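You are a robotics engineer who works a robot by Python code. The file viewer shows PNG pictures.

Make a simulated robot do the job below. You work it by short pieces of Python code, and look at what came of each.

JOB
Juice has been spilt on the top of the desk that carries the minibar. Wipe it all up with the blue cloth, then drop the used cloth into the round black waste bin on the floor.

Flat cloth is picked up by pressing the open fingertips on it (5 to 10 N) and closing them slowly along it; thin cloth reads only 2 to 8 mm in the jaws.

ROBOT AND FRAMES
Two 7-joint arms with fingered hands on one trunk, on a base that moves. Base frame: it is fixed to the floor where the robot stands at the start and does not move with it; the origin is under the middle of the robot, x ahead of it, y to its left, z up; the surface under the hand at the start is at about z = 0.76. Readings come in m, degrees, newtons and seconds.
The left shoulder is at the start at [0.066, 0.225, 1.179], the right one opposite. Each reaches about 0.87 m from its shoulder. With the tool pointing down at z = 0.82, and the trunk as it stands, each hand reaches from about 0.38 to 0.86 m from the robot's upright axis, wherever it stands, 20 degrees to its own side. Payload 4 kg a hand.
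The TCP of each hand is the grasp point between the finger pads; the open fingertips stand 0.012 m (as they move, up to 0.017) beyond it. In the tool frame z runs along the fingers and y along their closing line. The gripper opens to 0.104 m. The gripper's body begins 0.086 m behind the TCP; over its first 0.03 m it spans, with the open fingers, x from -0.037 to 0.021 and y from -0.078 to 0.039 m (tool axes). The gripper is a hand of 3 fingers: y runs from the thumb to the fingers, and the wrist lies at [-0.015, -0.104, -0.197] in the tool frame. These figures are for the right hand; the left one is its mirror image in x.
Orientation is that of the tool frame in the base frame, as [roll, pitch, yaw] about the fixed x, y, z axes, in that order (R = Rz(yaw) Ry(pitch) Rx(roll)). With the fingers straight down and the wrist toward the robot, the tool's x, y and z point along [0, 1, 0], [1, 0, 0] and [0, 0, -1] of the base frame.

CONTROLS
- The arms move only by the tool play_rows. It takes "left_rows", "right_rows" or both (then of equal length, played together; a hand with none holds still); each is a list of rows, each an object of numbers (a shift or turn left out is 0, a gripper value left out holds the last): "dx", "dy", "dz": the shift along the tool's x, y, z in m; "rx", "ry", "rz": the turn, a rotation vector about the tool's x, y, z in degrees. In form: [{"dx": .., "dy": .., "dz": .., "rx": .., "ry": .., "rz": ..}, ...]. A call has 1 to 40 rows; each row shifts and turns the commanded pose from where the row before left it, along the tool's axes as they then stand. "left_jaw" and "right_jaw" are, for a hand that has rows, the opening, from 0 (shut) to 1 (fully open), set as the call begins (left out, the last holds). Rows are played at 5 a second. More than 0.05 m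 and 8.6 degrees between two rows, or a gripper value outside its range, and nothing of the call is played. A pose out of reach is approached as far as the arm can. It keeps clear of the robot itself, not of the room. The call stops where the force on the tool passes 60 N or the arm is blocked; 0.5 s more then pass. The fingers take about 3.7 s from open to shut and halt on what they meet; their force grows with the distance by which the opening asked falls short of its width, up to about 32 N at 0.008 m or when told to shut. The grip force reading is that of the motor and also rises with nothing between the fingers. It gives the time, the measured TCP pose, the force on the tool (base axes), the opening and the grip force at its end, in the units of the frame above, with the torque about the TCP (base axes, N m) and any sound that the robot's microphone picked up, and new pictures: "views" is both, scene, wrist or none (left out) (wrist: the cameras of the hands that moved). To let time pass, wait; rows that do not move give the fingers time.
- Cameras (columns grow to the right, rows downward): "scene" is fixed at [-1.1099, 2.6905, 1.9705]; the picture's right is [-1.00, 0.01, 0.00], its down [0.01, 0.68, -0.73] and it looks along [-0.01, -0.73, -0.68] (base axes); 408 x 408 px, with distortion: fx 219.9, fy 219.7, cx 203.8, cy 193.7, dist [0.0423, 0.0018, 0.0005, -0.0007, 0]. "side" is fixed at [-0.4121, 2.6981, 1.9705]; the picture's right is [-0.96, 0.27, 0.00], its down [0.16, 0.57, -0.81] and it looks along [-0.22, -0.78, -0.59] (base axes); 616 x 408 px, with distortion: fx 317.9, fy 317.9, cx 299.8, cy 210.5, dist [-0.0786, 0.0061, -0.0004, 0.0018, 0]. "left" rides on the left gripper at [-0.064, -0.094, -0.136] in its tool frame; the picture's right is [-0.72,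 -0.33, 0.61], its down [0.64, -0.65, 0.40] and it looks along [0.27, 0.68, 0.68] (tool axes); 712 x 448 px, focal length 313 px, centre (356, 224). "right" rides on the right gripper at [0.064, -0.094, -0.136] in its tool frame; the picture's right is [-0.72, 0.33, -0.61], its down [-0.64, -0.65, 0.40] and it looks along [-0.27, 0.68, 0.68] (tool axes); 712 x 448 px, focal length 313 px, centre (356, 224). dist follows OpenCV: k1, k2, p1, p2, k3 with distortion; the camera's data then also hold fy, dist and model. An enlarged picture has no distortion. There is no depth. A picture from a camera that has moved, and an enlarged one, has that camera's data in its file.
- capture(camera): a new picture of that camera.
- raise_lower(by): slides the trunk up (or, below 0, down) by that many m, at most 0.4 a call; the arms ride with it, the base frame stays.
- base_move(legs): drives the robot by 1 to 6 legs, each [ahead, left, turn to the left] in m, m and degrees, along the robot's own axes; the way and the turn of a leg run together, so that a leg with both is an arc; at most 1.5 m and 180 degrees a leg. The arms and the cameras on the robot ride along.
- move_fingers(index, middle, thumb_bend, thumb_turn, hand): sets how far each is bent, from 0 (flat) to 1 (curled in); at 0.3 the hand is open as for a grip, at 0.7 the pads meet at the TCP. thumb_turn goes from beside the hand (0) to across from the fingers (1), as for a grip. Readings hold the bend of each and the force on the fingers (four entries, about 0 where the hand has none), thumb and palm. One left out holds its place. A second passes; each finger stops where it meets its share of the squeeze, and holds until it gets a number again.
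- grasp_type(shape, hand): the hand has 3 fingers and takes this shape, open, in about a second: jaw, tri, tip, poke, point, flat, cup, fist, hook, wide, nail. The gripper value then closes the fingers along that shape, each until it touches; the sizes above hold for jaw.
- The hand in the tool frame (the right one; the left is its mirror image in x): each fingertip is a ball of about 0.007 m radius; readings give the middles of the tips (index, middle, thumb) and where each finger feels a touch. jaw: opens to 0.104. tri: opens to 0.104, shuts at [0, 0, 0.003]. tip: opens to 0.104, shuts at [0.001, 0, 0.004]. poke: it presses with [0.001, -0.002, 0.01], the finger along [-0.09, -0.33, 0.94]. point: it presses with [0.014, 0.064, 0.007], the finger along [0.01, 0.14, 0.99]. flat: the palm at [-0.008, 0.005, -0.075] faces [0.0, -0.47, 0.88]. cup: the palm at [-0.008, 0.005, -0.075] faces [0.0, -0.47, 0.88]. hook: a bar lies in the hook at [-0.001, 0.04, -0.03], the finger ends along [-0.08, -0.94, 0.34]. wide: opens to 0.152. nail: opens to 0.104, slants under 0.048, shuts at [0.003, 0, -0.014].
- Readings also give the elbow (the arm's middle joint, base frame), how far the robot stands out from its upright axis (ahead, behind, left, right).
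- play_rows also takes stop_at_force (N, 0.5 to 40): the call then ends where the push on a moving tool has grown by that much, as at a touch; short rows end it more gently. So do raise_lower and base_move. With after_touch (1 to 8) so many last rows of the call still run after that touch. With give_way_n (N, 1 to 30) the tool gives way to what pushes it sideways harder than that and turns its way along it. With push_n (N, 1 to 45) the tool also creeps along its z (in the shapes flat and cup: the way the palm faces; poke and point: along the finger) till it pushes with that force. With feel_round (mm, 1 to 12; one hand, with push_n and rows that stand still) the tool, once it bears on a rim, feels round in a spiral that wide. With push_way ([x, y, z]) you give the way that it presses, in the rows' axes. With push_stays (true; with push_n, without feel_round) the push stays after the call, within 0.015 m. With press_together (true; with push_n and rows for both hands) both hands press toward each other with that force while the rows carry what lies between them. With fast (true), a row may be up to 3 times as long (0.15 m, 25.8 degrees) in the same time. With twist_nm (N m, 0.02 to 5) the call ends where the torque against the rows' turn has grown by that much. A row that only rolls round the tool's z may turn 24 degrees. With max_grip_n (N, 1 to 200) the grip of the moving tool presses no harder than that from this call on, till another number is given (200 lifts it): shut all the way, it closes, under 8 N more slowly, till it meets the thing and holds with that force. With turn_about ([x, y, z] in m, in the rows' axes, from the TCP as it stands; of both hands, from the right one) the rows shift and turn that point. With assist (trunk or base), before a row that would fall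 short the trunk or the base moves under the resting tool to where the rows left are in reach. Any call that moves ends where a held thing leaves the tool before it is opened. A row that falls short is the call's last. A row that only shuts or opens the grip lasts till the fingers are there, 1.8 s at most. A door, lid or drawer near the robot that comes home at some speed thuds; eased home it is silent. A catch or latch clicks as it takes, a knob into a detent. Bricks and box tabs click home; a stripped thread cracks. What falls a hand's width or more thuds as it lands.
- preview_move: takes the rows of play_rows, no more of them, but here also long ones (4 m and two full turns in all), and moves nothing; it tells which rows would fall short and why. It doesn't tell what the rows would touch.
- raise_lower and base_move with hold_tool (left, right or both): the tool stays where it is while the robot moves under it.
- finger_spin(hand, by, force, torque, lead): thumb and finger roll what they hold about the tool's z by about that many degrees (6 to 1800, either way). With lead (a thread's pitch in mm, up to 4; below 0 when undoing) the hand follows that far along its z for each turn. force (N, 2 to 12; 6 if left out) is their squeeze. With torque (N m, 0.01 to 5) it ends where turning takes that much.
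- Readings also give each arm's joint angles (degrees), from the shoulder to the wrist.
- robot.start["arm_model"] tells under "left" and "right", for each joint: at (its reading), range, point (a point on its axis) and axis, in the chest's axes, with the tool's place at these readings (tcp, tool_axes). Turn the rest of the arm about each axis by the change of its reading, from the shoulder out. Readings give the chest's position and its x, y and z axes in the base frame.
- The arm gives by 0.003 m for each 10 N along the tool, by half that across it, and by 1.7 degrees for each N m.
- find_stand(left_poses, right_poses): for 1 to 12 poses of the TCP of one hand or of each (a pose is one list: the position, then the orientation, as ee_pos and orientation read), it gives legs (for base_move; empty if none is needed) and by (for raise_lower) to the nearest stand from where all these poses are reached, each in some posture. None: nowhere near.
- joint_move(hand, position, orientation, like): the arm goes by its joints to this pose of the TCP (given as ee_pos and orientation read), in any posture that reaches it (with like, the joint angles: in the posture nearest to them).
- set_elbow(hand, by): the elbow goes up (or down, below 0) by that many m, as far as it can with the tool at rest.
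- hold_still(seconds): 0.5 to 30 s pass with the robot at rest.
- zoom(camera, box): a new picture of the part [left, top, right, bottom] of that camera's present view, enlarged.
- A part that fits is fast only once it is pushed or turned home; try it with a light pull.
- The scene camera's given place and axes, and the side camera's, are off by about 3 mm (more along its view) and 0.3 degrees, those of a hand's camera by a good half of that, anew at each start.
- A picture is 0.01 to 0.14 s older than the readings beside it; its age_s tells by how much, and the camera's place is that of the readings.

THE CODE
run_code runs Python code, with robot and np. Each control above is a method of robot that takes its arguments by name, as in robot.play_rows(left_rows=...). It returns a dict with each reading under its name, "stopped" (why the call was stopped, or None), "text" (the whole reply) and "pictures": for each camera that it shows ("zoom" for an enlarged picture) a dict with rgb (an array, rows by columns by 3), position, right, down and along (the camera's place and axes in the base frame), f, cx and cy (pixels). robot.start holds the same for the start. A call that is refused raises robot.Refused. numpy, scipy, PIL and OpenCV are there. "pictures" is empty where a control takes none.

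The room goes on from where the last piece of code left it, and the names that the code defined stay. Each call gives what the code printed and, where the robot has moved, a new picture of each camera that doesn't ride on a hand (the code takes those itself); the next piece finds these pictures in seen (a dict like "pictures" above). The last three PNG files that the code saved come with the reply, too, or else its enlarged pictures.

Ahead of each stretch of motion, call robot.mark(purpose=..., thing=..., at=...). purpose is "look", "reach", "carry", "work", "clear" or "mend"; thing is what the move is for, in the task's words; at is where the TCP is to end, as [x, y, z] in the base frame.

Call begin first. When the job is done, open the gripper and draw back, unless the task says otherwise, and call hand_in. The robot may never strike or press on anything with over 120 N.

Request:
begin()

```text
The code runs in /workdir/runs/start0.
clock: 0.0
left_ee_pos: [0.4148, 0.4493, 0.9295]
left_orientation: [-179.9, 0.0, 90.0]
left_ft_force: [0.6, 0.6, -0.2]
left_wrist_torque: [-0.01, 0.0, 0.0]
left_width: 0.1039
left_grasp_force: 0.1
left_shape: jaw
left_bend: [0.3, 0.3, 0.3, 0.97]
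left_finger forces: [0.0, 0.1, 0.1, 0.0, 0.0, 0.1]
left_fingertips: [[-0.0056, 0.0575, 0.0027], [0.0112, 0.0595, 0.0037], [0.0005, -0.0586, 0.0017]]
left_joint angles: [-10.8, 43.1, 31.6, 126.1, 53.4, -88.8, 2.9]
left_elbow: [0.0381, 0.4532, 0.9565]
right_ee_pos: [0.4389, 0.0525, 1.0262]
right_orientation: [180.0, 0.1, 89.9]
right_ft_force: [0.6, 0.5, 0.5]
right_wrist_torque: [0.01, 0.01, -0.06]
right_width: 0.1034
right_grasp_force: 0.1
right_shape: jaw
right_bend: [0.3, 0.3, 0.3, 0.97]
right_finger forces: [0.0, 0.0, 0.1, 0.1, 0.0, 0.1]
right_fingertips: [[0.0063, 0.0582, 0.0027], [-0.0111, 0.059, 0.0035], [0.0006, -0.0594, 0.0023]]
right_joint angles: [76.8, 27.2, -59.5, 123.7, -130.0, 112.7, -83.6]
right_elbow: [0.4069, -0.265, 1.1476]
trunk travel left (down, up): [-0.593, 0.347]
robot x, y, heading: [0.001, -0.0005, -0.3]
stands out: [0.515, 0.307, 0.538, 0.334]
chest position: [0.0013, 0.0023, 1.1774]
chest axes: [[1.0, 0.0, -0.0019], [0.0, 1.0, -0.0017], [0.0019, 0.0017, 1.0]]
at 0 s; pictures: scene, side
```

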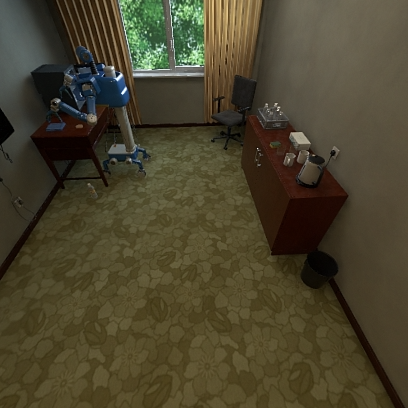

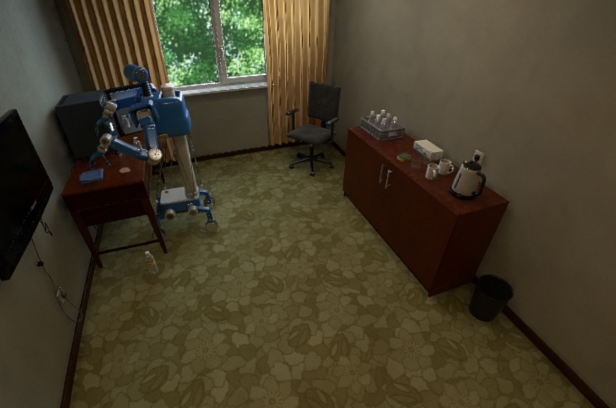

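```python
from PIL import Image
import numpy as np
def save(p,name,scale=1):
    im=Image.fromarray(np.asarray(p['rgb']).astype(np.uint8))
    if scale!=1: im=im.resize((int(im.width*scale),int(im.height*scale)),Image.LANCZOS)
    im.save(name)
print(robot.start.keys())
z1=robot.zoom(camera='side',box=[50,110,180,220])
print(z1['text'])
z1=z1['pictures']['zoom']; print({k:v for k,v in z1.items() if k!='rgb'}, z1['rgb'].shape)
save(z1,'z1.png')
L0=robot.capture(camera='left')['pictures']['left']; save(L0,'l0.png')
R0=robot.capture(camera='right')['pictures']['right']; save(R0,'r0.png')
print({k:v for k,v in L0.items() if k!='rgb'})
print({k:v for k,v in R0.items() if k!='rgb'})
```

```text
dict_keys(['stopped', 'text', 'clock', 'left_ee_pos', 'left_orientation', 'left_ft_force', 'left_wrist_torque', 'left_width', 'left_grasp_force', 'left_shape', 'left_bend', 'left_finger forces', 'left_fingertips', 'left_joint angles', 'left_elbow', 'right_ee_pos', 'right_orientation', 'right_ft_force', 'right_wrist_torque', 'right_width', 'right_grasp_force', 'right_shape', 'right_bend', 'right_finger forces', 'right_fingertips', 'right_joint angles', 'right_elbow', 'trunk travel left (down, up)', 'robot x, y, heading', 'stands out', 'chest position', 'chest axes', 'pictures', 'arm_model'])
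3.50 times; it has an f, cx and cy of its own
{'position': array([-0.4121,  2.6981,  1.9705]), 'right': array([-0.9617,  0.2742,  0.    ]), 'down': array([ 0.1622,  0.5688, -0.8063]), 'along': array([-0.2211, -0.7754, -0.5915]), 'f': 1112.5, 'cx': 987.7, 'cy': 375.0, 'age_s': 0.054} (411, 616, 3)
{'position': array([0.3225, 0.3877, 1.0661]), 'right': array([-0.327 , -0.7198, -0.6122]), 'down': array([-0.6522,  0.6408, -0.4051]), 'along': array([ 0.6839,  0.2669, -0.679 ]), 'f': 313.3, 'cx': 356.0, 'cy': 224.0, 'age_s': 0.02}
{'position': array([0.3439, 0.1177, 1.1615]), 'right': array([ 0.3276, -0.7188,  0.6132]), 'down': array([-0.6535, -0.6411, -0.4024]), 'along': array([ 0.6823, -0.2689, -0.6797]), 'f': 313.3, 'cx': 356.0, 'cy': 224.0, 'age_s': 0.039}
at 0 s; pictures: z1.png, l0.png, r0.png
```

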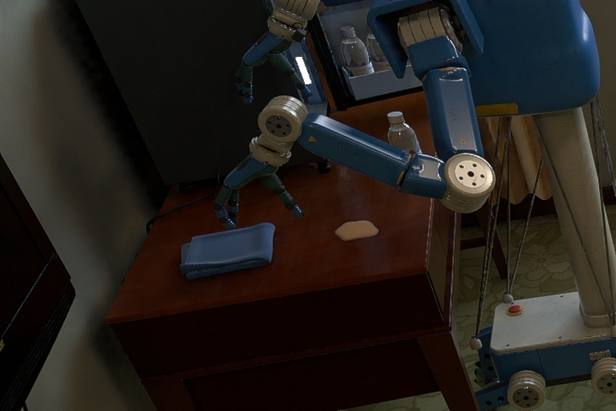

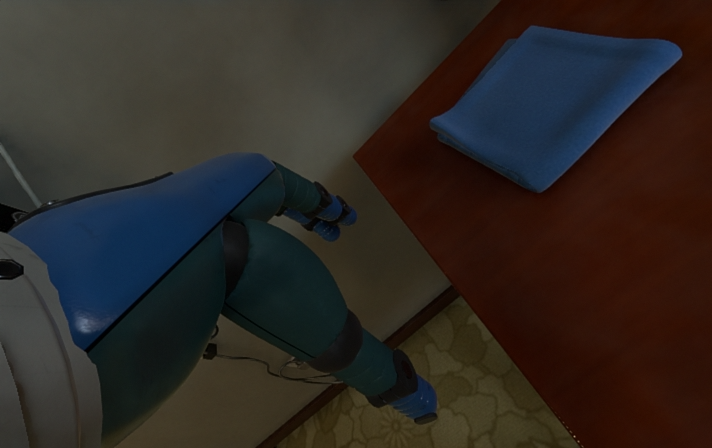

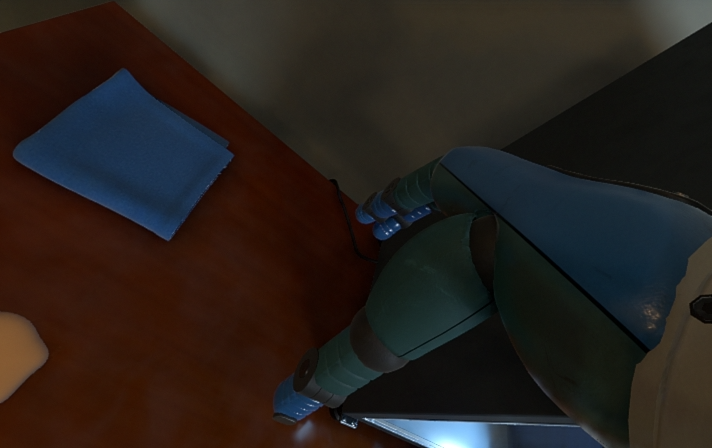

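```python
import cv2
def ray(p,u,v):
    f=p['f']; fy=p.get('fy',f)
    if p.get('dist') is not None:
        K=np.array([[f,0,p['cx']],[0,fy,p['cy']],[0,0,1.]])
        x,y=cv2.undistortPoints(np.array([[[u,v]]],float),K,np.array(p['dist'],float))[0,0]
    else:
        x=(u-p['cx'])/f; y=(v-p['cy'])/fy
    d=np.array(p['along'])+x*np.array(p['right'])+y*np.array(p['down'])
    return np.array(p['position']),d/np.linalg.norm(d)
def onz(p,u,v,z):
    o,d=ray(p,u,v); return o+d*(z-o[2])/d[2]
def proj(p,X):
    X=np.atleast_2d(X)-np.array(p['position'])
    c=np.stack([X@np.array(p['right']),X@np.array(p['down']),X@np.array(p['along'])],1)
    f=p['f']; fy=p.get('fy',f)
    if p.get('dist') is not None:
        K=np.array([[f,0,p['cx']],[0,fy,p['cy']],[0,0,1.]])
        return cv2.projectPoints(c,np.zeros(3),np.zeros(3),K,np.array(p['dist'],float))[0][:,0]
    return np.stack([p['cx']+f*c[:,0]/c[:,2],p['cy']+fy*c[:,1]/c[:,2]],1)
def tri(*obs):
    A=np.zeros((3,3));b=np.zeros(3);rs=[]
    for p,u,v in obs:
        o,d=ray(p,u,v);M=np.eye(3)-np.outer(d,d);A+=M;b+=M@o;rs.append((o,M))
    X=np.linalg.solve(A,b)
    return X,[float(np.linalg.norm(M@(X-o))) for o,M in rs]
np.set_printoptions(precision=4,suppress=True)
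print('desk corner',tri((L0,354,156),(R0,114,2),(z1,106,321)))
print('cloth near left',tri((L0,541,191),(R0,14,154),(z1,271,262)))
print('cloth near right',tri((L0,682,50),(R0,169,239),(z1,274,225)))
print('cloth far left',tri((L0,431,122),(R0,124,69),(z1,180,267)))
print('cloth far right',tri((L0,531,26),(R0,233,155),(z1,192,237)))
for uv in [(335,233),(345,222),(368,220),(379,231),(345,240)]: print(onz(z1,*uv,0.76))
print('front corner',onz(z1,428,270,.76), onz(z1,432,200,.76))
def zoom(cam,box,name=None,gain=1):
    p=robot.zoom(camera=cam,box=box)['pictures']['zoom']
    if name:
        Image.fromarray((255*(np.asarray(p['rgb'])/255.)**(1/gain)).astype(np.uint8)).save(name)
    return p
z2=zoom('side',[70,135,160,195],'z2.png',1.5)
z3=zoom('scene',[25,75,115,165],'z3.png',1.5)
z4=zoom('side',[440,255,545,325],'z4.png',1.5)
```

```text
desk corner (array([0.7572, 0.459 , 0.7587]), [0.002029623421960544, 0.0017627238543823024, 0.0007049798607449431])
cloth near left (array([0.4881, 0.3212, 0.7715]), [0.00036871130101679144, 0.0015402251907999525, 0.0011849912353541353])
cloth near right (array([0.5086, 0.1652, 0.7792]), [0.001714908508579082, 0.0015093662728876307, 0.001826043333642209])
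cloth far left (array([0.6419, 0.3438, 0.7966]), [0.001133083523557214, 0.0005087209014813215, 0.001029833603485582])
cloth far right (array([0.6618, 0.1878, 0.7843]), [0.0018056198806141752, 0.0011987640253729877, 0.0029880376902920486])
[0.3867 0.1985 0.76  ]
[0.3742 0.1491 0.76  ]
[0.3256 0.1532 0.76  ]
[0.2939 0.2155 0.76  ]
[0.3598 0.2391 0.76  ]
front corner [0.169  0.4269 0.76  ] [0.1969 0.0882 0.76  ]
at 0 s; pictures: z2.png, z3.png, z4.png
```

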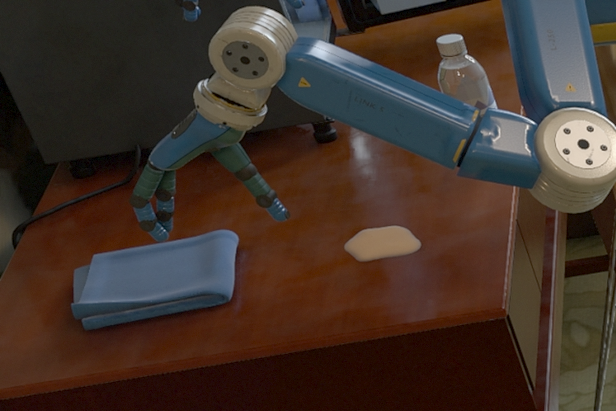

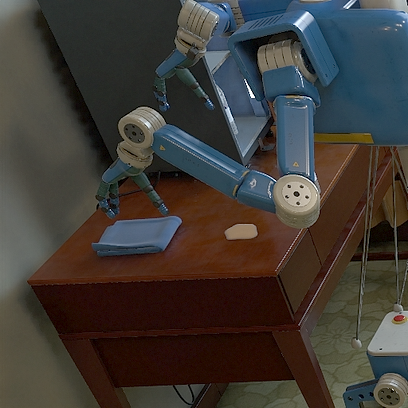

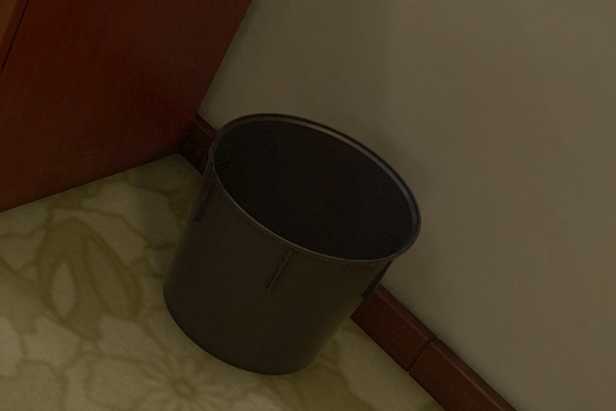

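```python
def ortho(p,xr,yr,z,res=0.001,gain=1.5,grid=0.05):
    xs=np.arange(xr[1],xr[0],-res); ys=np.arange(yr[1],yr[0],-res)
    X,Y=np.meshgrid(xs,ys,indexing='ij')
    P=np.stack([X.ravel(),Y.ravel(),np.full(X.size,z)],1)
    uv=proj(p,P).astype(np.float32)
    bad=((P-p['position'])@p['along'])<=0.01
    uv[bad]=-10
    im=cv2.remap(np.asarray(p['rgb']).astype(np.uint8),uv[:,0].reshape(X.shape),uv[:,1].reshape(X.shape),cv2.INTER_LINEAR)
    im=(255*(im/255.)**(1/gain)).astype(np.uint8).copy()
    if grid:
        for x in np.arange(np.ceil(xr[0]/grid)*grid,xr[1],grid):
            r=int((xr[1]-x)/res); cv2.putText(im,'%.2f'%x,(0,r),0,0.35,(255,255,0),1)
            for y in np.arange(np.ceil(yr[0]/grid)*grid,yr[1],grid):
                c=int((yr[1]-y)/res); cv2.circle(im,(c,r),1,(0,255,0),-1)
        for y in np.arange(np.ceil(yr[0]/grid)*grid,yr[1],grid):
            c=int((yr[1]-y)/res); cv2.putText(im,'%.2f'%y,(c-12,10),0,0.35,(255,255,0),1)
    return im
a=ortho(z2,(0.1,0.8),(-0.1,0.5),0.76); b=ortho(R0,(0.1,0.8),(-0.1,0.5),0.76); c=ortho(z3,(0.1,0.8),(-0.1,0.5),0.76)
Image.fromarray(np.hstack([a,b,c])).save('o.png')
z5=zoom('side',[70,85,190,185],'z5.png',1.5)
zl=zoom('left',[400,0,712,210],'zl.png',1.6)
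```

```text
at 0 s; pictures: o.png, z5.png, zl.png
```

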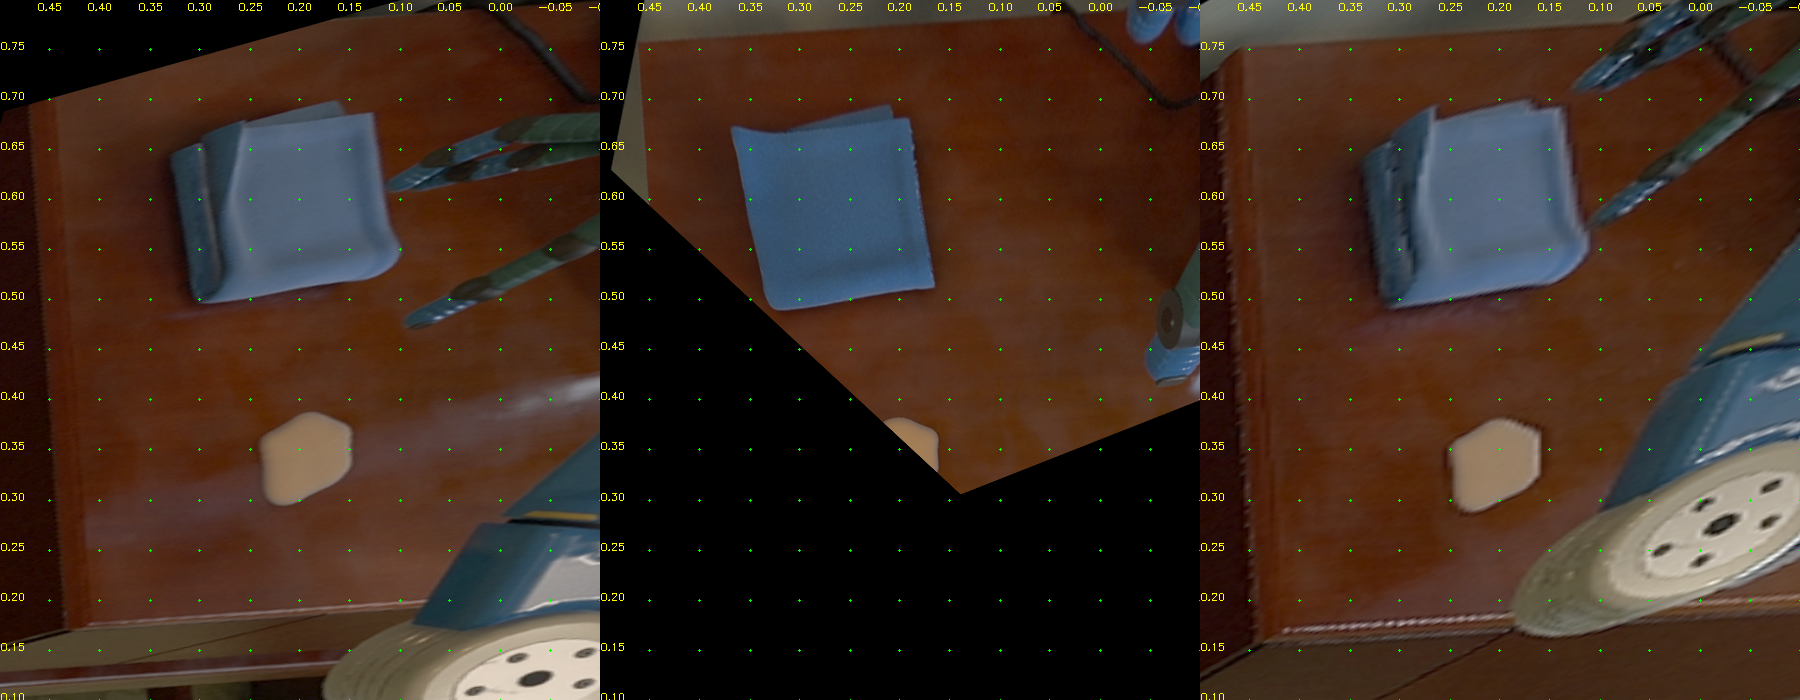

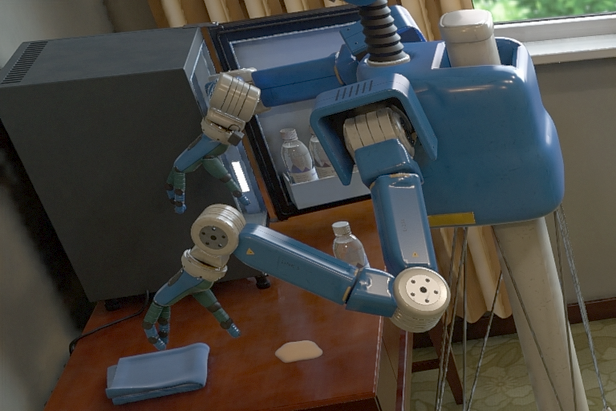

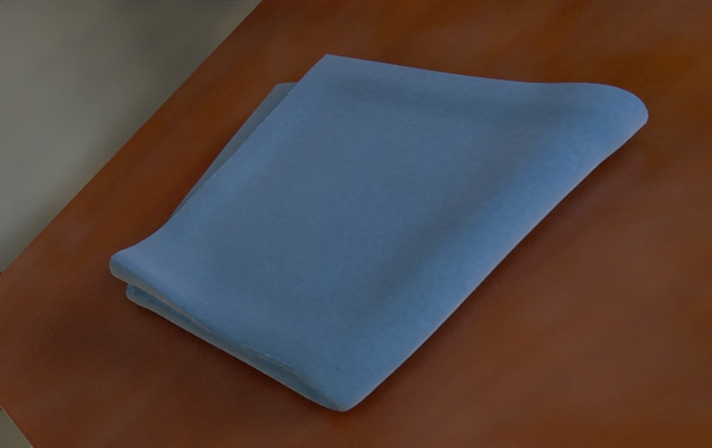

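```python
S=robot.start['pictures']['scene']; D=robot.start['pictures']['side']
print({k:v for k,v in S.items() if k!='rgb'})
z6=zoom('scene',[285,235,355,305],'z6.png',1.6)
z7=zoom('scene',[20,35,190,205],None,1.6); 
Image.fromarray((255*(np.asarray(z7['rgb'])/255.)**(1/1.5)).astype(np.uint8)).resize((816,816),Image.LANCZOS).save('z7.png')
z8=zoom('side',[80,170,245,280],'z8.png',1.6)
o=[180,0,90]
for poses in ([[0.58,0.25,0.775]+o],[[0.58,0.25,0.775]+o,[0.28,0.13,0.775]+o,[0.28,0.28,0.775]+o,[0.4,0.13,0.775]+o]):
    print(robot.find_stand(left_poses=poses)['text'])
print(robot.start['arm_model']['left'])
```

```text
{'position': array([-1.1099,  2.6905,  1.9705]), 'right': array([-1.    ,  0.0079,  0.    ]), 'down': array([ 0.0054,  0.6805, -0.7328]), 'along': array([-0.0058, -0.7327, -0.6805]), 'f': 219.9, 'cx': 203.8, 'cy': 193.7, 'fy': 219.7, 'dist': array([ 0.0423,  0.0018,  0.0005, -0.0007,  0.    ]), 'model': 'radial', 'age_s': 0.065}
legs: []
by: 0.0
legs: []
by: 0.1
{'at': [-10.81, 43.12, 31.64, 126.12, 53.39, -88.78, 2.94], 'range': [[-66.0, 170.0], [-23.0, 147.0], [-147.0, 147.0], [2.0, 144.0], [-164.0, 164.0], [-115.0, 115.0], [-172.0, 172.0]], 'point': [[0.0677, 0.153, 0.0013], [0.0639, 0.2229, 0.0017], [0.0478, 0.2881, -0.0668], [0.0367, 0.4534, -0.2206], [0.131, 0.4721, -0.1742], [0.3069, 0.4606, -0.0467], [0.3402, 0.4607, -0.0905]], 'axis': [[0.0006, -0.9548, -0.2972], [0.9826, 0.0557, -0.1771], [0.1672, -0.6801, 0.7138], [0.4467, -0.5932, -0.6698], [-0.8086, 0.0527, -0.586], [-0.041, -0.9986, -0.0334], [-0.604, -0.0019, 0.797]], 'slides': [False, False, False, False, False, False, False], 'tcp': [0.4119, 0.446, -0.2437], 'tool_axes': [[0.0001, 1.0, 0.0024], [1.0, -0.0001, 0.0028], [0.0028, 0.0024, -1.0]]}
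at 0 s; pictures: scene, side, z6.png, z7.png, z8.png
```

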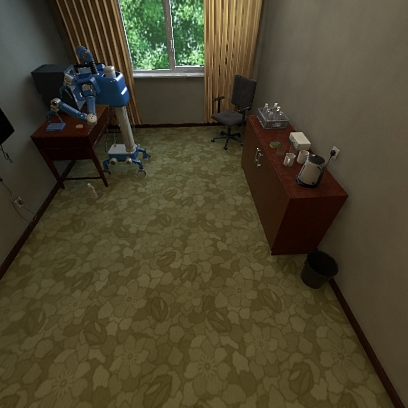

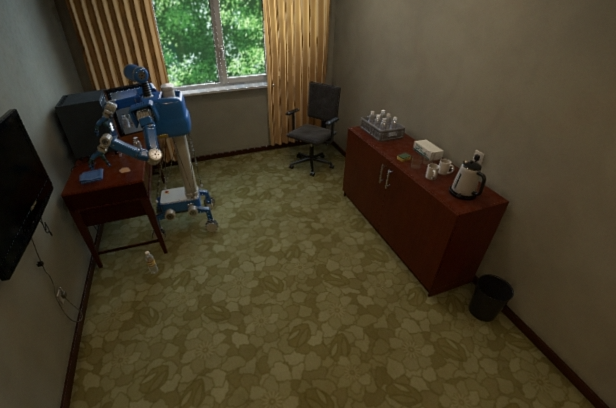

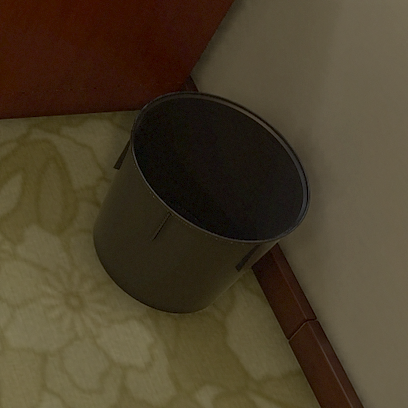

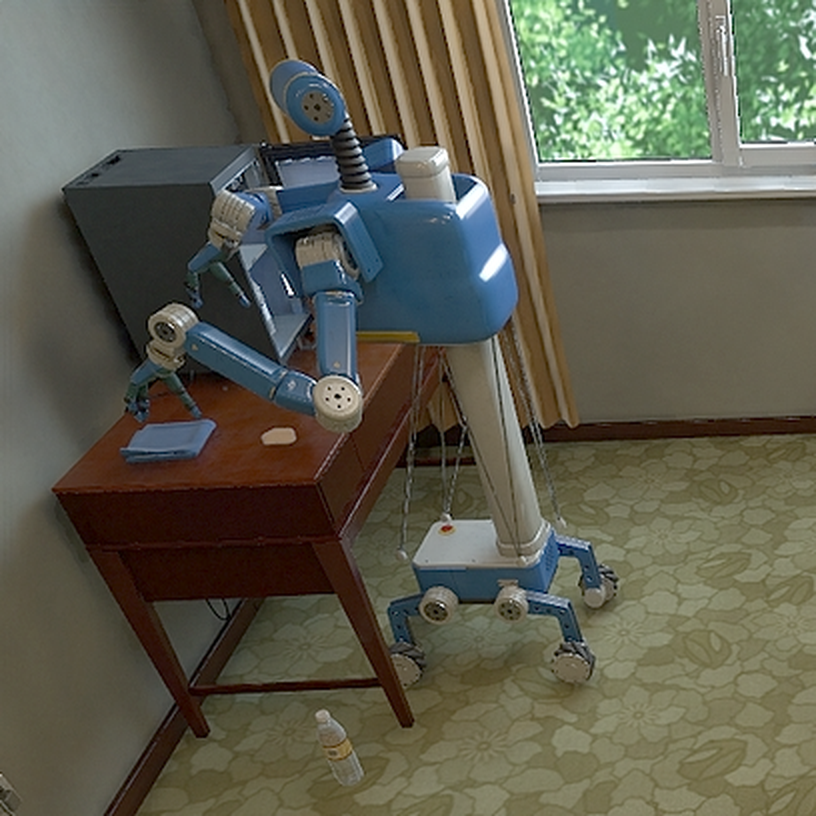

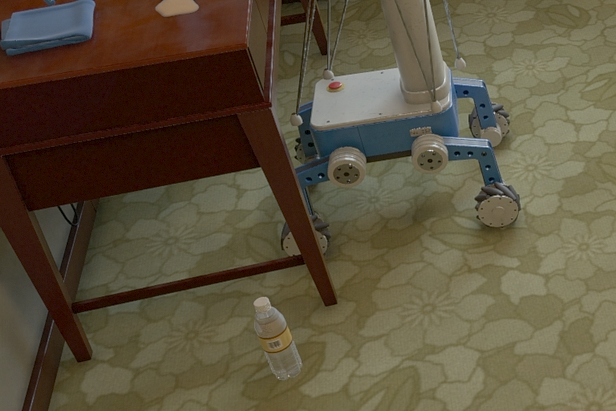

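```python
from scipy.optimize import least_squares
from scipy.spatial.transform import Rotation as Ro, Slerp
r4=[(208,165),(218,130),(260,113),(330,128),(390,167),(421,215),(405,252),(360,262),(293,248),(235,205)]
r6=[(131,140),(145,106),(185,92),(240,105),(290,147),(310,195),(295,230),(250,243),(200,231),(170,212),(140,172)]
def res(q):
    return [np.linalg.norm(onz(p,u,v,q[2])[:2]-q[:2])-q[3] for p,l in ((z4,r4),(z6,r6)) for u,v in l]
s=least_squares(res,[-2,1.5,0.3,0.13]); print('bin',s.x,np.abs(s.fun).max()); BIN=s.x
print('sideboard floor corners',onz(S,272,255,0),onz(D,430,296,0),onz(z4,180,152,0),onz(D,344,195,0))
print('sideboard top',tri((S,290,197),(D,457,214)),tri((S,348,195),(D,508,202)))
print('wall base',onz(z6,290,340,0),onz(z6,325,405,0),onz(S,385,405,0))
print('bottle floor',onz(z8,287,370,0),'desk leg',onz(z8,330,303,0), 'wheels',onz(z8,498,226,0),onz(z8,303,258,0))
print('chair',onz(D,312,168,0))
print('minibar near corner top',tri((z7,212/2,183/2),(z5,183,52)), 'foot',onz(z2,325,138,.76), onz(z2,85,175,.76))
print('desk bottle', onz(z5,341,225,0.93))
def Rm(o): return Ro.from_euler('xyz',o,degrees=True)
def rows_from(p0,R0_,pts):
    rows=[];p=np.array(p0,float);R=R0_
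    for q,Q in pts:
        d=R.inv().apply(np.array(q)-p); r=(R.inv()*Q).as_rotvec(degrees=True)
        rows.append(dict(dx=float(d[0]),dy=float(d[1]),dz=float(d[2]),rx=float(r[0]),ry=float(r[1]),rz=float(r[2])))
        p=np.array(q,float);R=Q
    return rows
st=robot.start
p0=st['left_ee_pos'];Q0=Rm(st['left_orientation'])
for yaw in (97,80,60,40,7):
    Q=Rm([180,0,yaw])
    pts=[([0.575,0.25,0.84],Q),([0.575,0.25,0.775],Q),([0.40,0.2,0.775],Q),([0.34,0.2,0.775],Q),([0.29,0.2,0.775],Q),([0.29,0.14,0.775],Q),([0.28,0.27,0.775],Q)]
    print(yaw,robot.preview_move(left_rows=rows_from(p0,Q0,pts))['text'])
```

```text
bin [-2.1149  1.7138  0.2623  0.1211] 0.005706428532808505
sideboard floor corners [-1.8066  1.482   0.    ] [-1.8123  1.4723  0.    ] [-2.232   1.4509 -0.    ] [-1.707 -0.032  0.   ]
sideboard top (array([-1.7793,  1.4717,  0.8013]), [0.0014146785503605373, 0.0014146785503605696]) (array([-2.2401,  1.4336,  0.7817]), [6.248412478615803e-05, 6.248412478614055e-05])
wall base [-2.2614  1.8601  0.    ] [-2.2713  1.954   0.    ] [-2.2497  2.5267  0.    ]
bottle floor [ 0.2742  0.6161 -0.    ] desk leg [0.19   0.4057 0.    ] wheels [-0.2351  0.214  -0.    ] [ 0.2687  0.2067 -0.    ]
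chair [-1.552  -0.7289  0.    ]
minibar near corner top (array([ 0.4423, -0.1208,  1.2582]), [0.018344298202662413, 0.018344298202662594]) foot [ 0.4694 -0.1525  0.76  ] [ 0.7595 -0.1181  0.76  ]
desk bottle [ 0.241  -0.0251  0.93  ]
97 left hand would fall short: row 5, 6, 7 (row 5: joint 4 at its end (1 is at the shoulder); short by 0.021 m and 0.0 degrees; another posture of the arm reaches the last pose; with assist the robot looks for a place from which the rows are in reach)
left fingertips at the last pose, as now bent (base frame): [[0.338, 0.27, 0.774], [0.337, 0.287, 0.773], [0.221, 0.262, 0.775]]
80 left hand would fall short: row 5, 6, 7 (row 5: joint 4 at its end (1 is at the shoulder); short by 0.02 m and 0.0 degrees; another posture of the arm reaches the last pose; with assist the robot looks for a place from which the rows are in reach)
left fingertips at the last pose, as now bent (base frame): [[0.336, 0.253, 0.774], [0.34, 0.27, 0.773], [0.222, 0.279, 0.775]]
60 left hand would fall short: row 7 (row 7: the arm would meet the robot's body; short by 0.114 m and 0.0 degrees; another posture of the arm reaches the last pose; with assist the robot looks for a place from which the rows are in reach)
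left fingertips at the last pose, as now bent (base frame): [[0.327, 0.235, 0.774], [0.336, 0.249, 0.773], [0.229, 0.299, 0.775]]
40 every row is in reach
left fingertips at the last pose, as now bent (base frame): [[0.313, 0.221, 0.774], [0.326, 0.231, 0.773], [0.242, 0.314, 0.775]]
7 every row is in reach
left fingertips at the last pose, as now bent (base frame): [[0.281, 0.211, 0.774], [0.298, 0.212, 0.773], [0.273, 0.327, 0.775]]
at 0 s; pictures: scene, side
```

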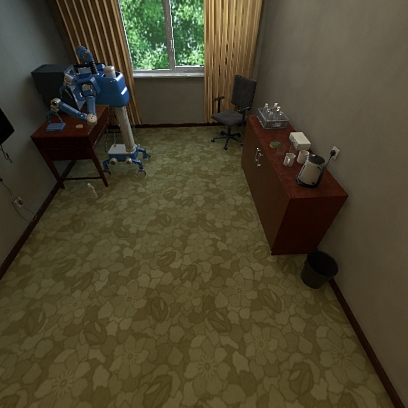

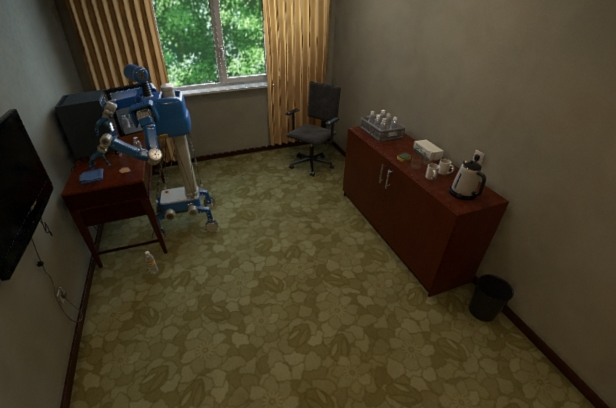

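```python
last=robot.start
def show(r,h='left'):
    print('stopped:',r['stopped'],'| t',r['clock'])
    for k in ('ee_pos','orientation','ft_force','width','grasp_force','finger forces','joint angles','elbow'): print(' ',k,r.get(h+'_'+k))
    print('  base',r.get('robot x, y, heading'),'chest',r.get('chest position'))
def pose(r,h='left'): return np.array(r[h+'_ee_pos']),Rm(r[h+'_orientation'])
def bez(ctrl,t):
    c=[np.array(x,float) for x in ctrl]
    while len(c)>1: c=[a*(1-t)+b*t for a,b in zip(c[:-1],c[1:])]
    return c[0]
def path(p0,Q0,ctrl,Q1,n):
    sl=Slerp([0,1],Ro.concatenate([Q0,Q1])); out=[]
    for i in range(1,n+1):
        s=i/n; t=min(1,0.3*s+0.7*(3*s*s-2*s**3))
        out.append((bez([p0]+list(ctrl),t),sl(t)))
    return out
Qg=Rm([180,0,8])
p0,Q0=pose(last)
tgt=[0.575,0.254,0.83]
rows=rows_from(p0,Q0,path(p0,Q0,[[0.56,0.28,0.92],tgt],Qg,15))
print(robot.preview_move(left_rows=rows)['text'])
robot.mark(purpose='reach',thing='blue cloth',at=[0.575,0.254,0.78])
last=robot.play_rows(left_rows=rows,left_jaw=0.8,views='wrist'); show(last)
L1=last['pictures']['left']
def sv(p,name,g=1.5): Image.fromarray((255*(np.asarray(p['rgb'])/255.)**(1/g)).astype(np.uint8)).save(name)
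sv(L1,'l1.png')
za=zoom('side',[60,120,180,200],'za.png',1.5)
zb=zoom('scene',[25,75,115,165],'zb.png',1.5)
```

```text
every row is in reach
left fingertips at the last pose, as now bent (base frame): [[0.577, 0.195, 0.829], [0.594, 0.196, 0.828], [0.567, 0.311, 0.83]]
stopped: None | t 4.3
  ee_pos [0.5751, 0.2531, 0.8312]
  orientation [179.7, 0.0, 8.2]
  ft_force [-0.8, 0.7, 0.3]
  width 0.0842
  grasp_force 0.0
  finger forces [0.1, 0.1, 0.0, 0.0, 0.1, 0.1]
  joint angles [30.4, 38.1, -11.3, 79.3, 77.0, -89.3, -66.5]
  elbow [0.2629, 0.4027, 0.9788]
  base [0.001, -0.0005, -0.3] chest [0.0035, 0.0015, 1.1775]
at 4 s; pictures: scene, side, l1.png, za.png, zb.png
```

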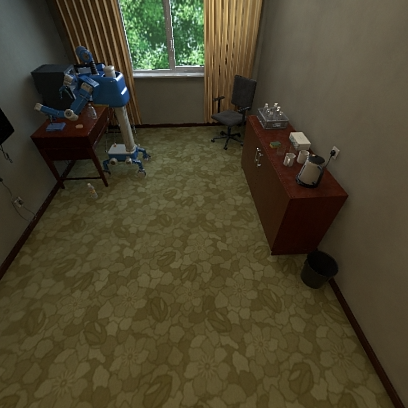

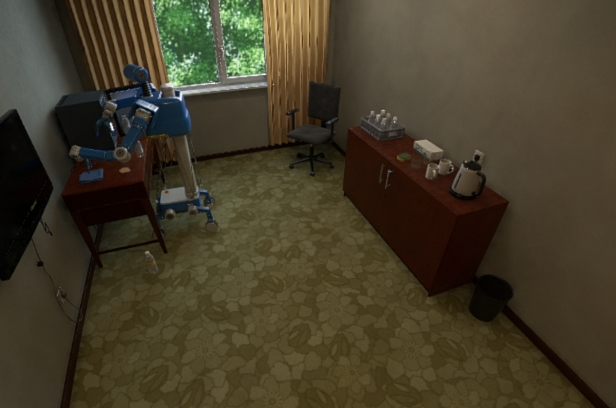

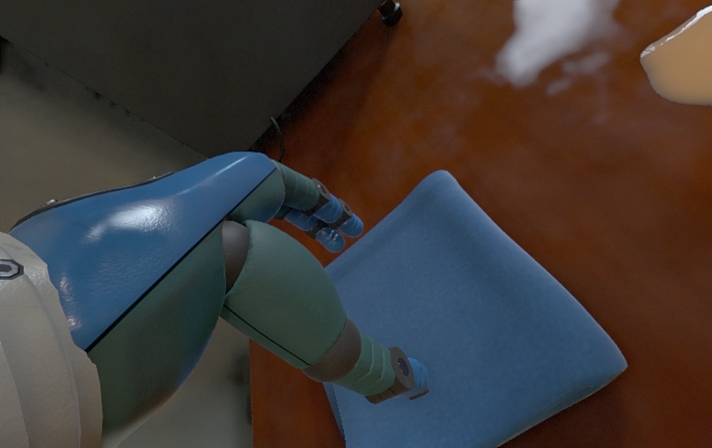

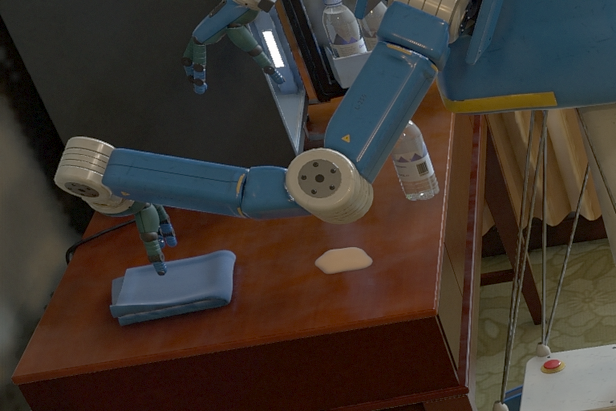

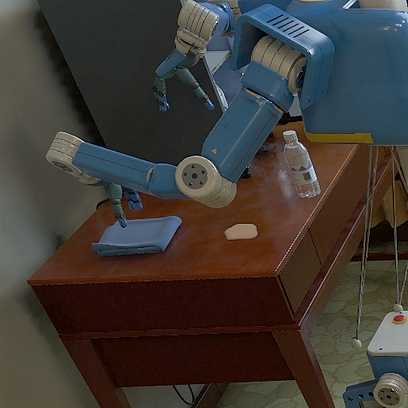

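```python
print('bottle',onz(za,421,190,.76),onz(zb,309,191,.76))
print('puddle edge',[onz(L1,u,v,.76)[:2] for u,v in [(641,55),(655,93),(690,103),(705,7)]])
robot.mark(purpose='reach',thing='blue cloth',at=[0.575,0.254,0.778])
last=robot.play_rows(left_rows=[dict(dz=0.012)]*3+[dict(dz=0.005)]*5,stop_at_force=4); show(last)
print(last['text'])
```

```text
bottle [ 0.2494 -0.0512  0.76  ] [ 0.2459 -0.0374  0.76  ]
puddle edge [array([0.3728, 0.1666]), array([0.3878, 0.1977]), array([0.3836, 0.2161]), array([0.3341, 0.1634])]
stopped: stopped in row 8 (left hand): the force on the tool changed by as much as was asked; the commanded pose now lies on the row's line, as far along as the tool got | t 7.3
  ee_pos [0.5753, 0.2532, 0.7833]
  orientation [179.7, -0.1, 8.2]
  ft_force [0.3, 1.2, 3.4]
  width 0.0812
  grasp_force 0.1
  finger forces [0.0, 0.0, 0.0, 0.0, 0.0, 0.0]
  joint angles [28.8, 35.8, -12.9, 74.0, 75.3, -85.2, -71.9]
  elbow [0.2542, 0.3886, 0.9665]
  base [0.001, -0.0005, -0.3] chest [0.0033, 0.0012, 1.1775]
clock: 7.3
left_ee_pos: [0.5753, 0.2532, 0.7833]
left_orientation: [179.7, -0.1, 8.2]
left_ft_force: [0.3, 1.2, 3.4]
left_wrist_torque: [-0.02, -0.04, 0.02]
left_width: 0.0812
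left_grasp_force: 0.1
left_shape: jaw
left_bend: [0.38, 0.38, 0.38, 0.98]
left_finger forces: [0.0, 0.0, 0.0, 0.0, 0.0, 0.0]
left_fingertips: [[-0.0057, 0.0492, 0.0026], [0.0116, 0.0492, 0.0044], [0.0004, -0.0504, 0.0037]]
left_joint angles: [28.8, 35.8, -12.9, 74.0, 75.3, -85.2, -71.9]
left_elbow: [0.2542, 0.3886, 0.9665]
right_ee_pos: [0.439, 0.0524, 1.0258]
right_orientation: [180.0, 0.1, 89.9]
right_ft_force: [0.2, -0.7, -0.3]
right_wrist_torque: [-0.02, 0.03, -0.02]
right_width: 0.1034
right_grasp_force: 0.1
right_shape: jaw
right_bend: [0.3, 0.3, 0.3, 0.97]
right_finger forces: [0.0, 0.1, 0.0, 0.0, 0.0, 0.1]
right_fingertips: [[0.0063, 0.0582, 0.0027], [-0.0111, 0.059, 0.0035], [0.0006, -0.0594, 0.0023]]
right_joint angles: [76.8, 27.0, -59.6, 123.7, -130.0, 112.9, -83.5]
right_elbow: [0.4061, -0.2623, 1.1453]
left joints allow a turn about the tool's z of: [110.0, -270.0]
trunk travel left (down, up): [-0.593, 0.347]
robot x, y, heading: [0.001, -0.0005, -0.3]
stands out: [0.624, 0.307, 0.467, 0.334]
chest position: [0.0033, 0.0012, 1.1775]
chest axes: [[1.0, 0.0, -0.0025], [0.0, 1.0, -0.001], [0.0025, 0.001, 1.0]]
stopped in row 8 (left hand): the force on the tool changed by as much as was asked; the commanded pose now lies on the row's line, as far along as the tool got
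at 7 s; pictures: scene, side
```

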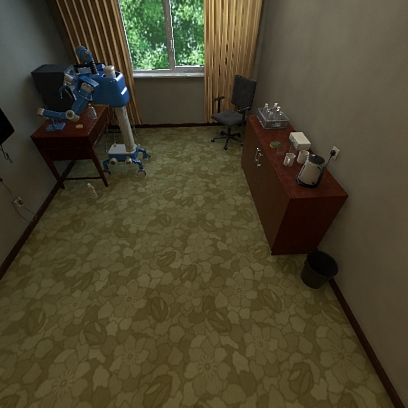

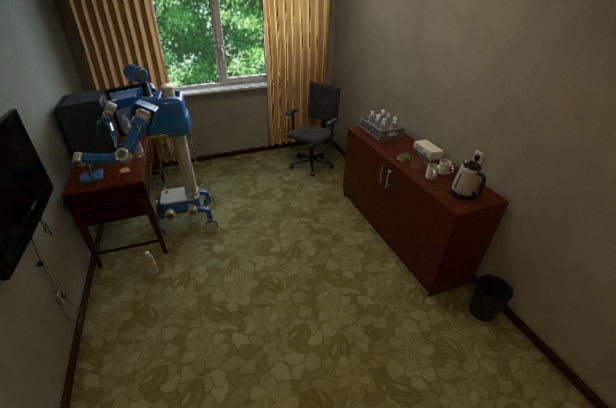

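```python
robot.mark(purpose='reach',thing='blue cloth',at=[0.575,0.253,0.781])
last=robot.play_rows(left_rows=[dict(dz=0)]*3,push_n=7); show(last)
last=robot.play_rows(left_rows=[dict(dz=0)]*17,left_jaw=0,push_n=7,views='wrist'); show(last)
print(last['left_fingertips'])
L2=last['pictures']['left']; sv(L2,'l2.png')
za=zoom('side',[70,135,160,195],'za.png',1.5)
sv(robot.capture(camera='right')['pictures']['right'],'r2.png')
```

```text
stopped: None | t 8.4
  ee_pos [0.5738, 0.2513, 0.7834]
  orientation [179.7, -0.3, 8.2]
  ft_force [-0.1, -1.5, 4.8]
  width 0.0828
  grasp_force 0.1
  finger forces [0.1, 0.0, 0.1, 0.0, 0.0, 0.0]
  joint angles [28.8, 35.8, -13.0, 73.9, 75.2, -85.0, -72.2]
  elbow [0.2542, 0.3886, 0.9665]
  base [0.001, -0.0005, -0.3] chest [0.0018, 0.0003, 1.1783]
stopped: None | t 14.0
  ee_pos [0.5744, 0.2514, 0.7834]
  orientation [180.0, -0.3, 7.9]
  ft_force [-0.1, -1.7, 6.9]
  width 0.0084
  grasp_force 32.4
  finger forces [0.0, 0.0, 0.0, 0.0, 0.0, 0.0]
  joint angles [28.9, 35.7, -13.2, 73.8, 75.2, -84.9, -72.3]
  elbow [0.2531, 0.3888, 0.9671]
  base [0.001, -0.0005, -0.3] chest [0.0014, -0.0001, 1.1783]
[[-0.0046, 0.011, 0.0032], [0.0122, 0.011, 0.0036], [-0.0002, -0.0171, 0.0032]]
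at 14 s; pictures: scene, side, l2.png, za.png, r2.png
```

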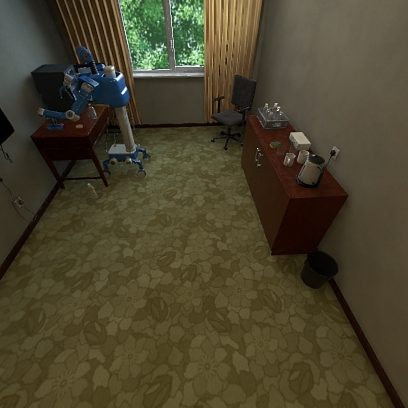

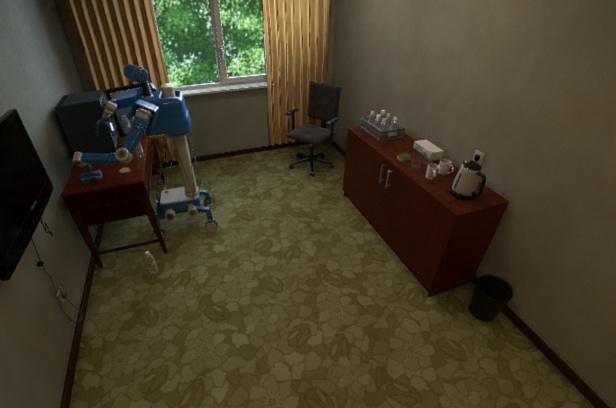

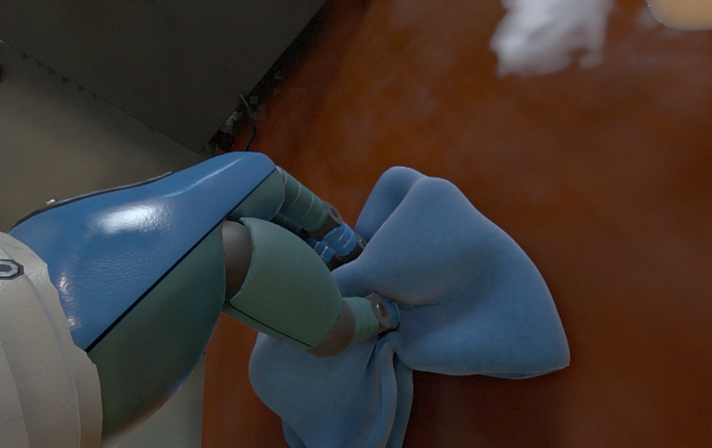

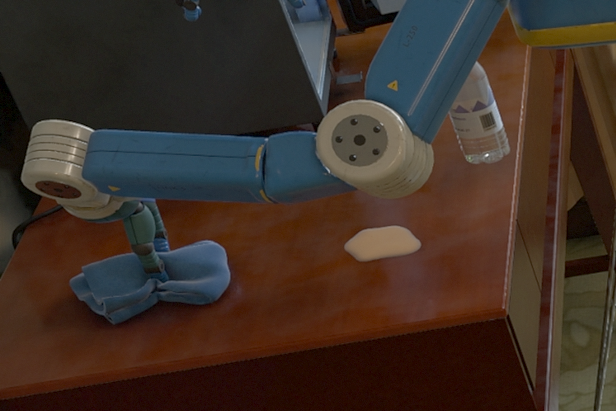

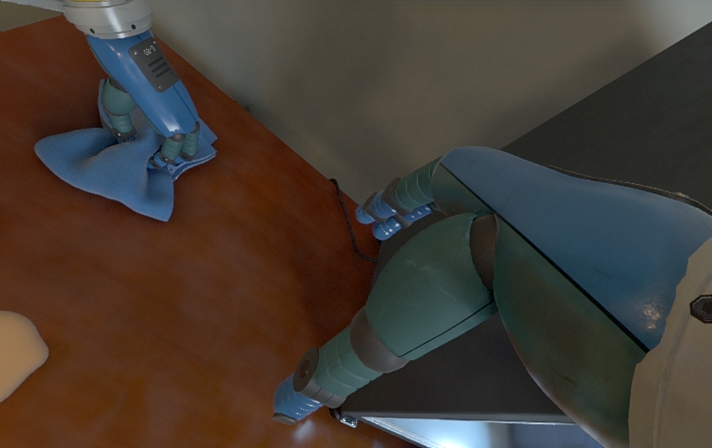

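```python
p0,Q0=pose(last)
tgt=[0.28,0.208,0.80]
rows=rows_from(p0,Q0,path(p0,Q0,[[0.572,0.251,0.875],[0.28,0.208,0.885],tgt],Qg,16))
print(robot.preview_move(left_rows=rows+[dict(dz=0.02)])['text'])
robot.mark(purpose='carry',thing='blue cloth',at=[0.28,0.208,0.783])
last=robot.play_rows(left_rows=rows,views='wrist'); show(last)
L3=last['pictures']['left']; sv(L3,'l3.png')
za=zoom('side',[70,135,160,195],'za.png',1.5)
sv(robot.capture(camera='right')['pictures']['right'],'r2.png')
```

```text
every row is in reach
left fingertips at the last pose, as now bent (base frame): [[0.278, 0.198, 0.773], [0.294, 0.2, 0.772], [0.277, 0.226, 0.773]]
stopped: None | t 17.6
  ee_pos [0.2796, 0.2094, 0.7985]
  orientation [179.9, 0.1, 8.1]
  ft_force [-0.7, 0.4, 0.1]
  width 0.0059
  grasp_force 31.3
  finger forces [0.0, 0.0, 0.0, 0.1, 0.1, 0.0]
  joint angles [-21.2, 42.2, -3.6, 135.6, 70.0, -81.1, -55.0]
  elbow [-0.0155, 0.4365, 0.9539]
  base [0.001, -0.0005, -0.3] chest [0.0031, 0.0015, 1.178]
at 18 s; pictures: scene, side, l3.png, za.png, r2.png
```

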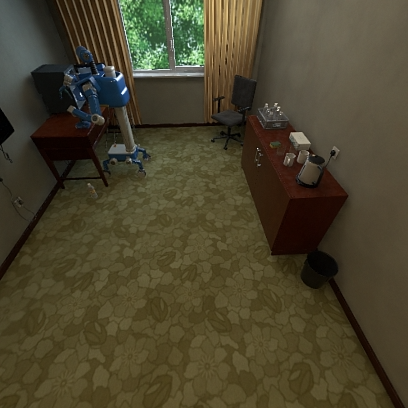

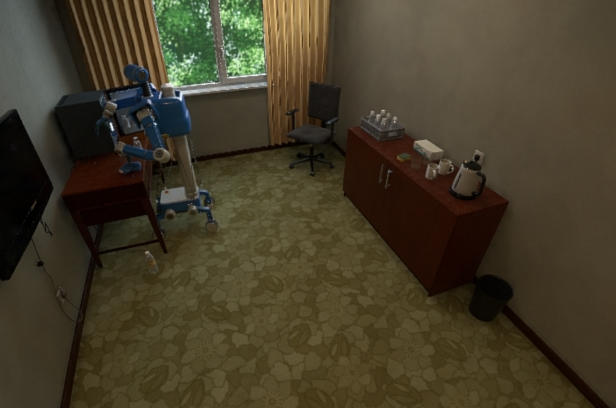

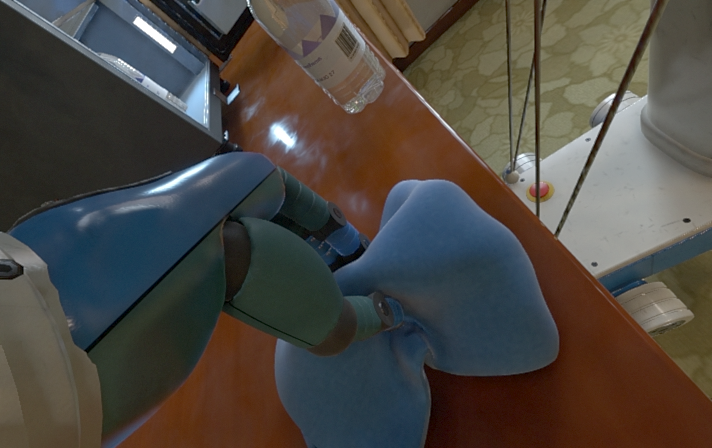

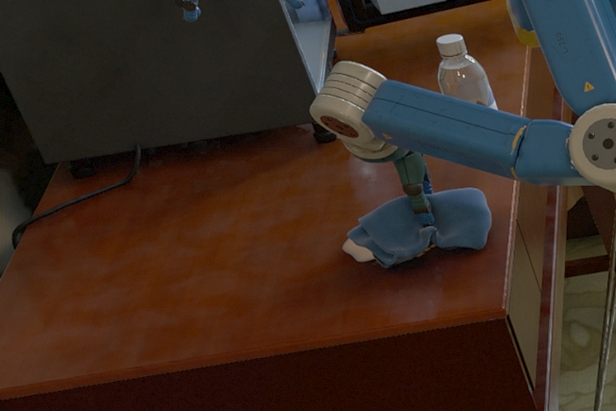

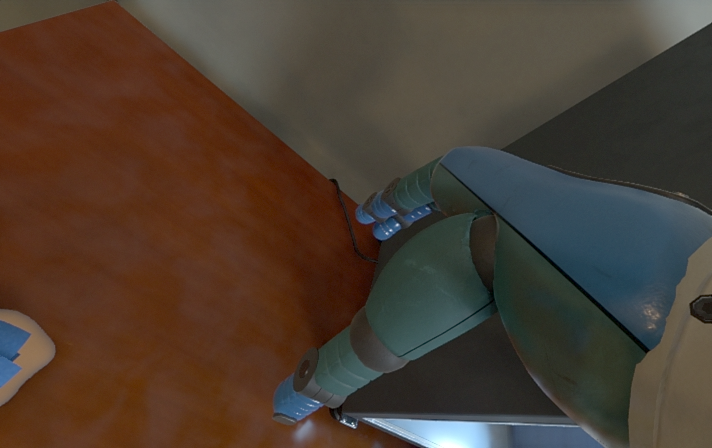

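```python
def line(pts,step):
    pts=[np.array(p,float) for p in pts]
    d=np.r_[0,np.cumsum([np.linalg.norm(b-a) for a,b in zip(pts[:-1],pts[1:])])]
    n=int(np.ceil(d[-1]/step)); s=np.linspace(0,d[-1],n+1)[1:]
    P=np.array(pts)
    return [np.array([np.interp(t,d,P[:,k]) for k in range(3)]) for t in s]
robot.mark(purpose='work',thing='spilt juice',at=[0.42,0.2,0.782])
last=robot.play_rows(left_rows=[dict(dz=0.005)]*5,stop_at_force=3); show(last)
p0,Q0=pose(last)
pts=[(q,Qg) for q in line([p0,[0.42,0.198,p0[2]]],0.007)]
last=robot.play_rows(left_rows=rows_from(p0,Qg,pts),push_n=6,views='wrist'); show(last)
L3=last['pictures']['left']; sv(L3,'l3.png')
za=zoom('side',[70,135,160,195],'za.png',1.5)
sv(robot.capture(camera='right')['pictures']['right'],'r2.png')
```

```text
stopped: stopped in row 4 (left hand): the force on the tool changed by as much as was asked; the commanded pose now lies on the row's line, as far along as the tool got | t 18.8
  ee_pos [0.2799, 0.2096, 0.7906]
  orientation [179.8, 0.1, 8.1]
  ft_force [-0.6, -1.0, 2.7]
  width 0.0059
  grasp_force 31.8
  finger forces [0.0, 0.0, 0.0, 0.1, 0.0, 0.0]
  joint angles [-21.5, 42.2, -4.3, 134.7, 69.6, -80.2, -56.0]
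  elbow [-0.0159, 0.4347, 0.9481]
  base [0.001, -0.0005, -0.3] chest [0.0031, 0.0014, 1.1779]
stopped: None | t 23.5
  ee_pos [0.4189, 0.1978, 0.788]
  orientation [179.9, 0.2, 8.0]
  ft_force [-2.7, 0.1, 7.9]
  width 0.0059
  grasp_force 32.1
  finger forces [0.0, 0.0, 0.1, 0.0, 0.0, 0.1]
  joint angles [4.6, 38.8, -11.9, 112.8, 71.1, -83.3, -54.5]
  elbow [0.123, 0.42, 0.929]
  base [0.001, -0.0005, -0.3] chest [0.0026, 0.001, 1.178]
at 23 s; pictures: scene, side, l3.png, za.png, r2.png
```

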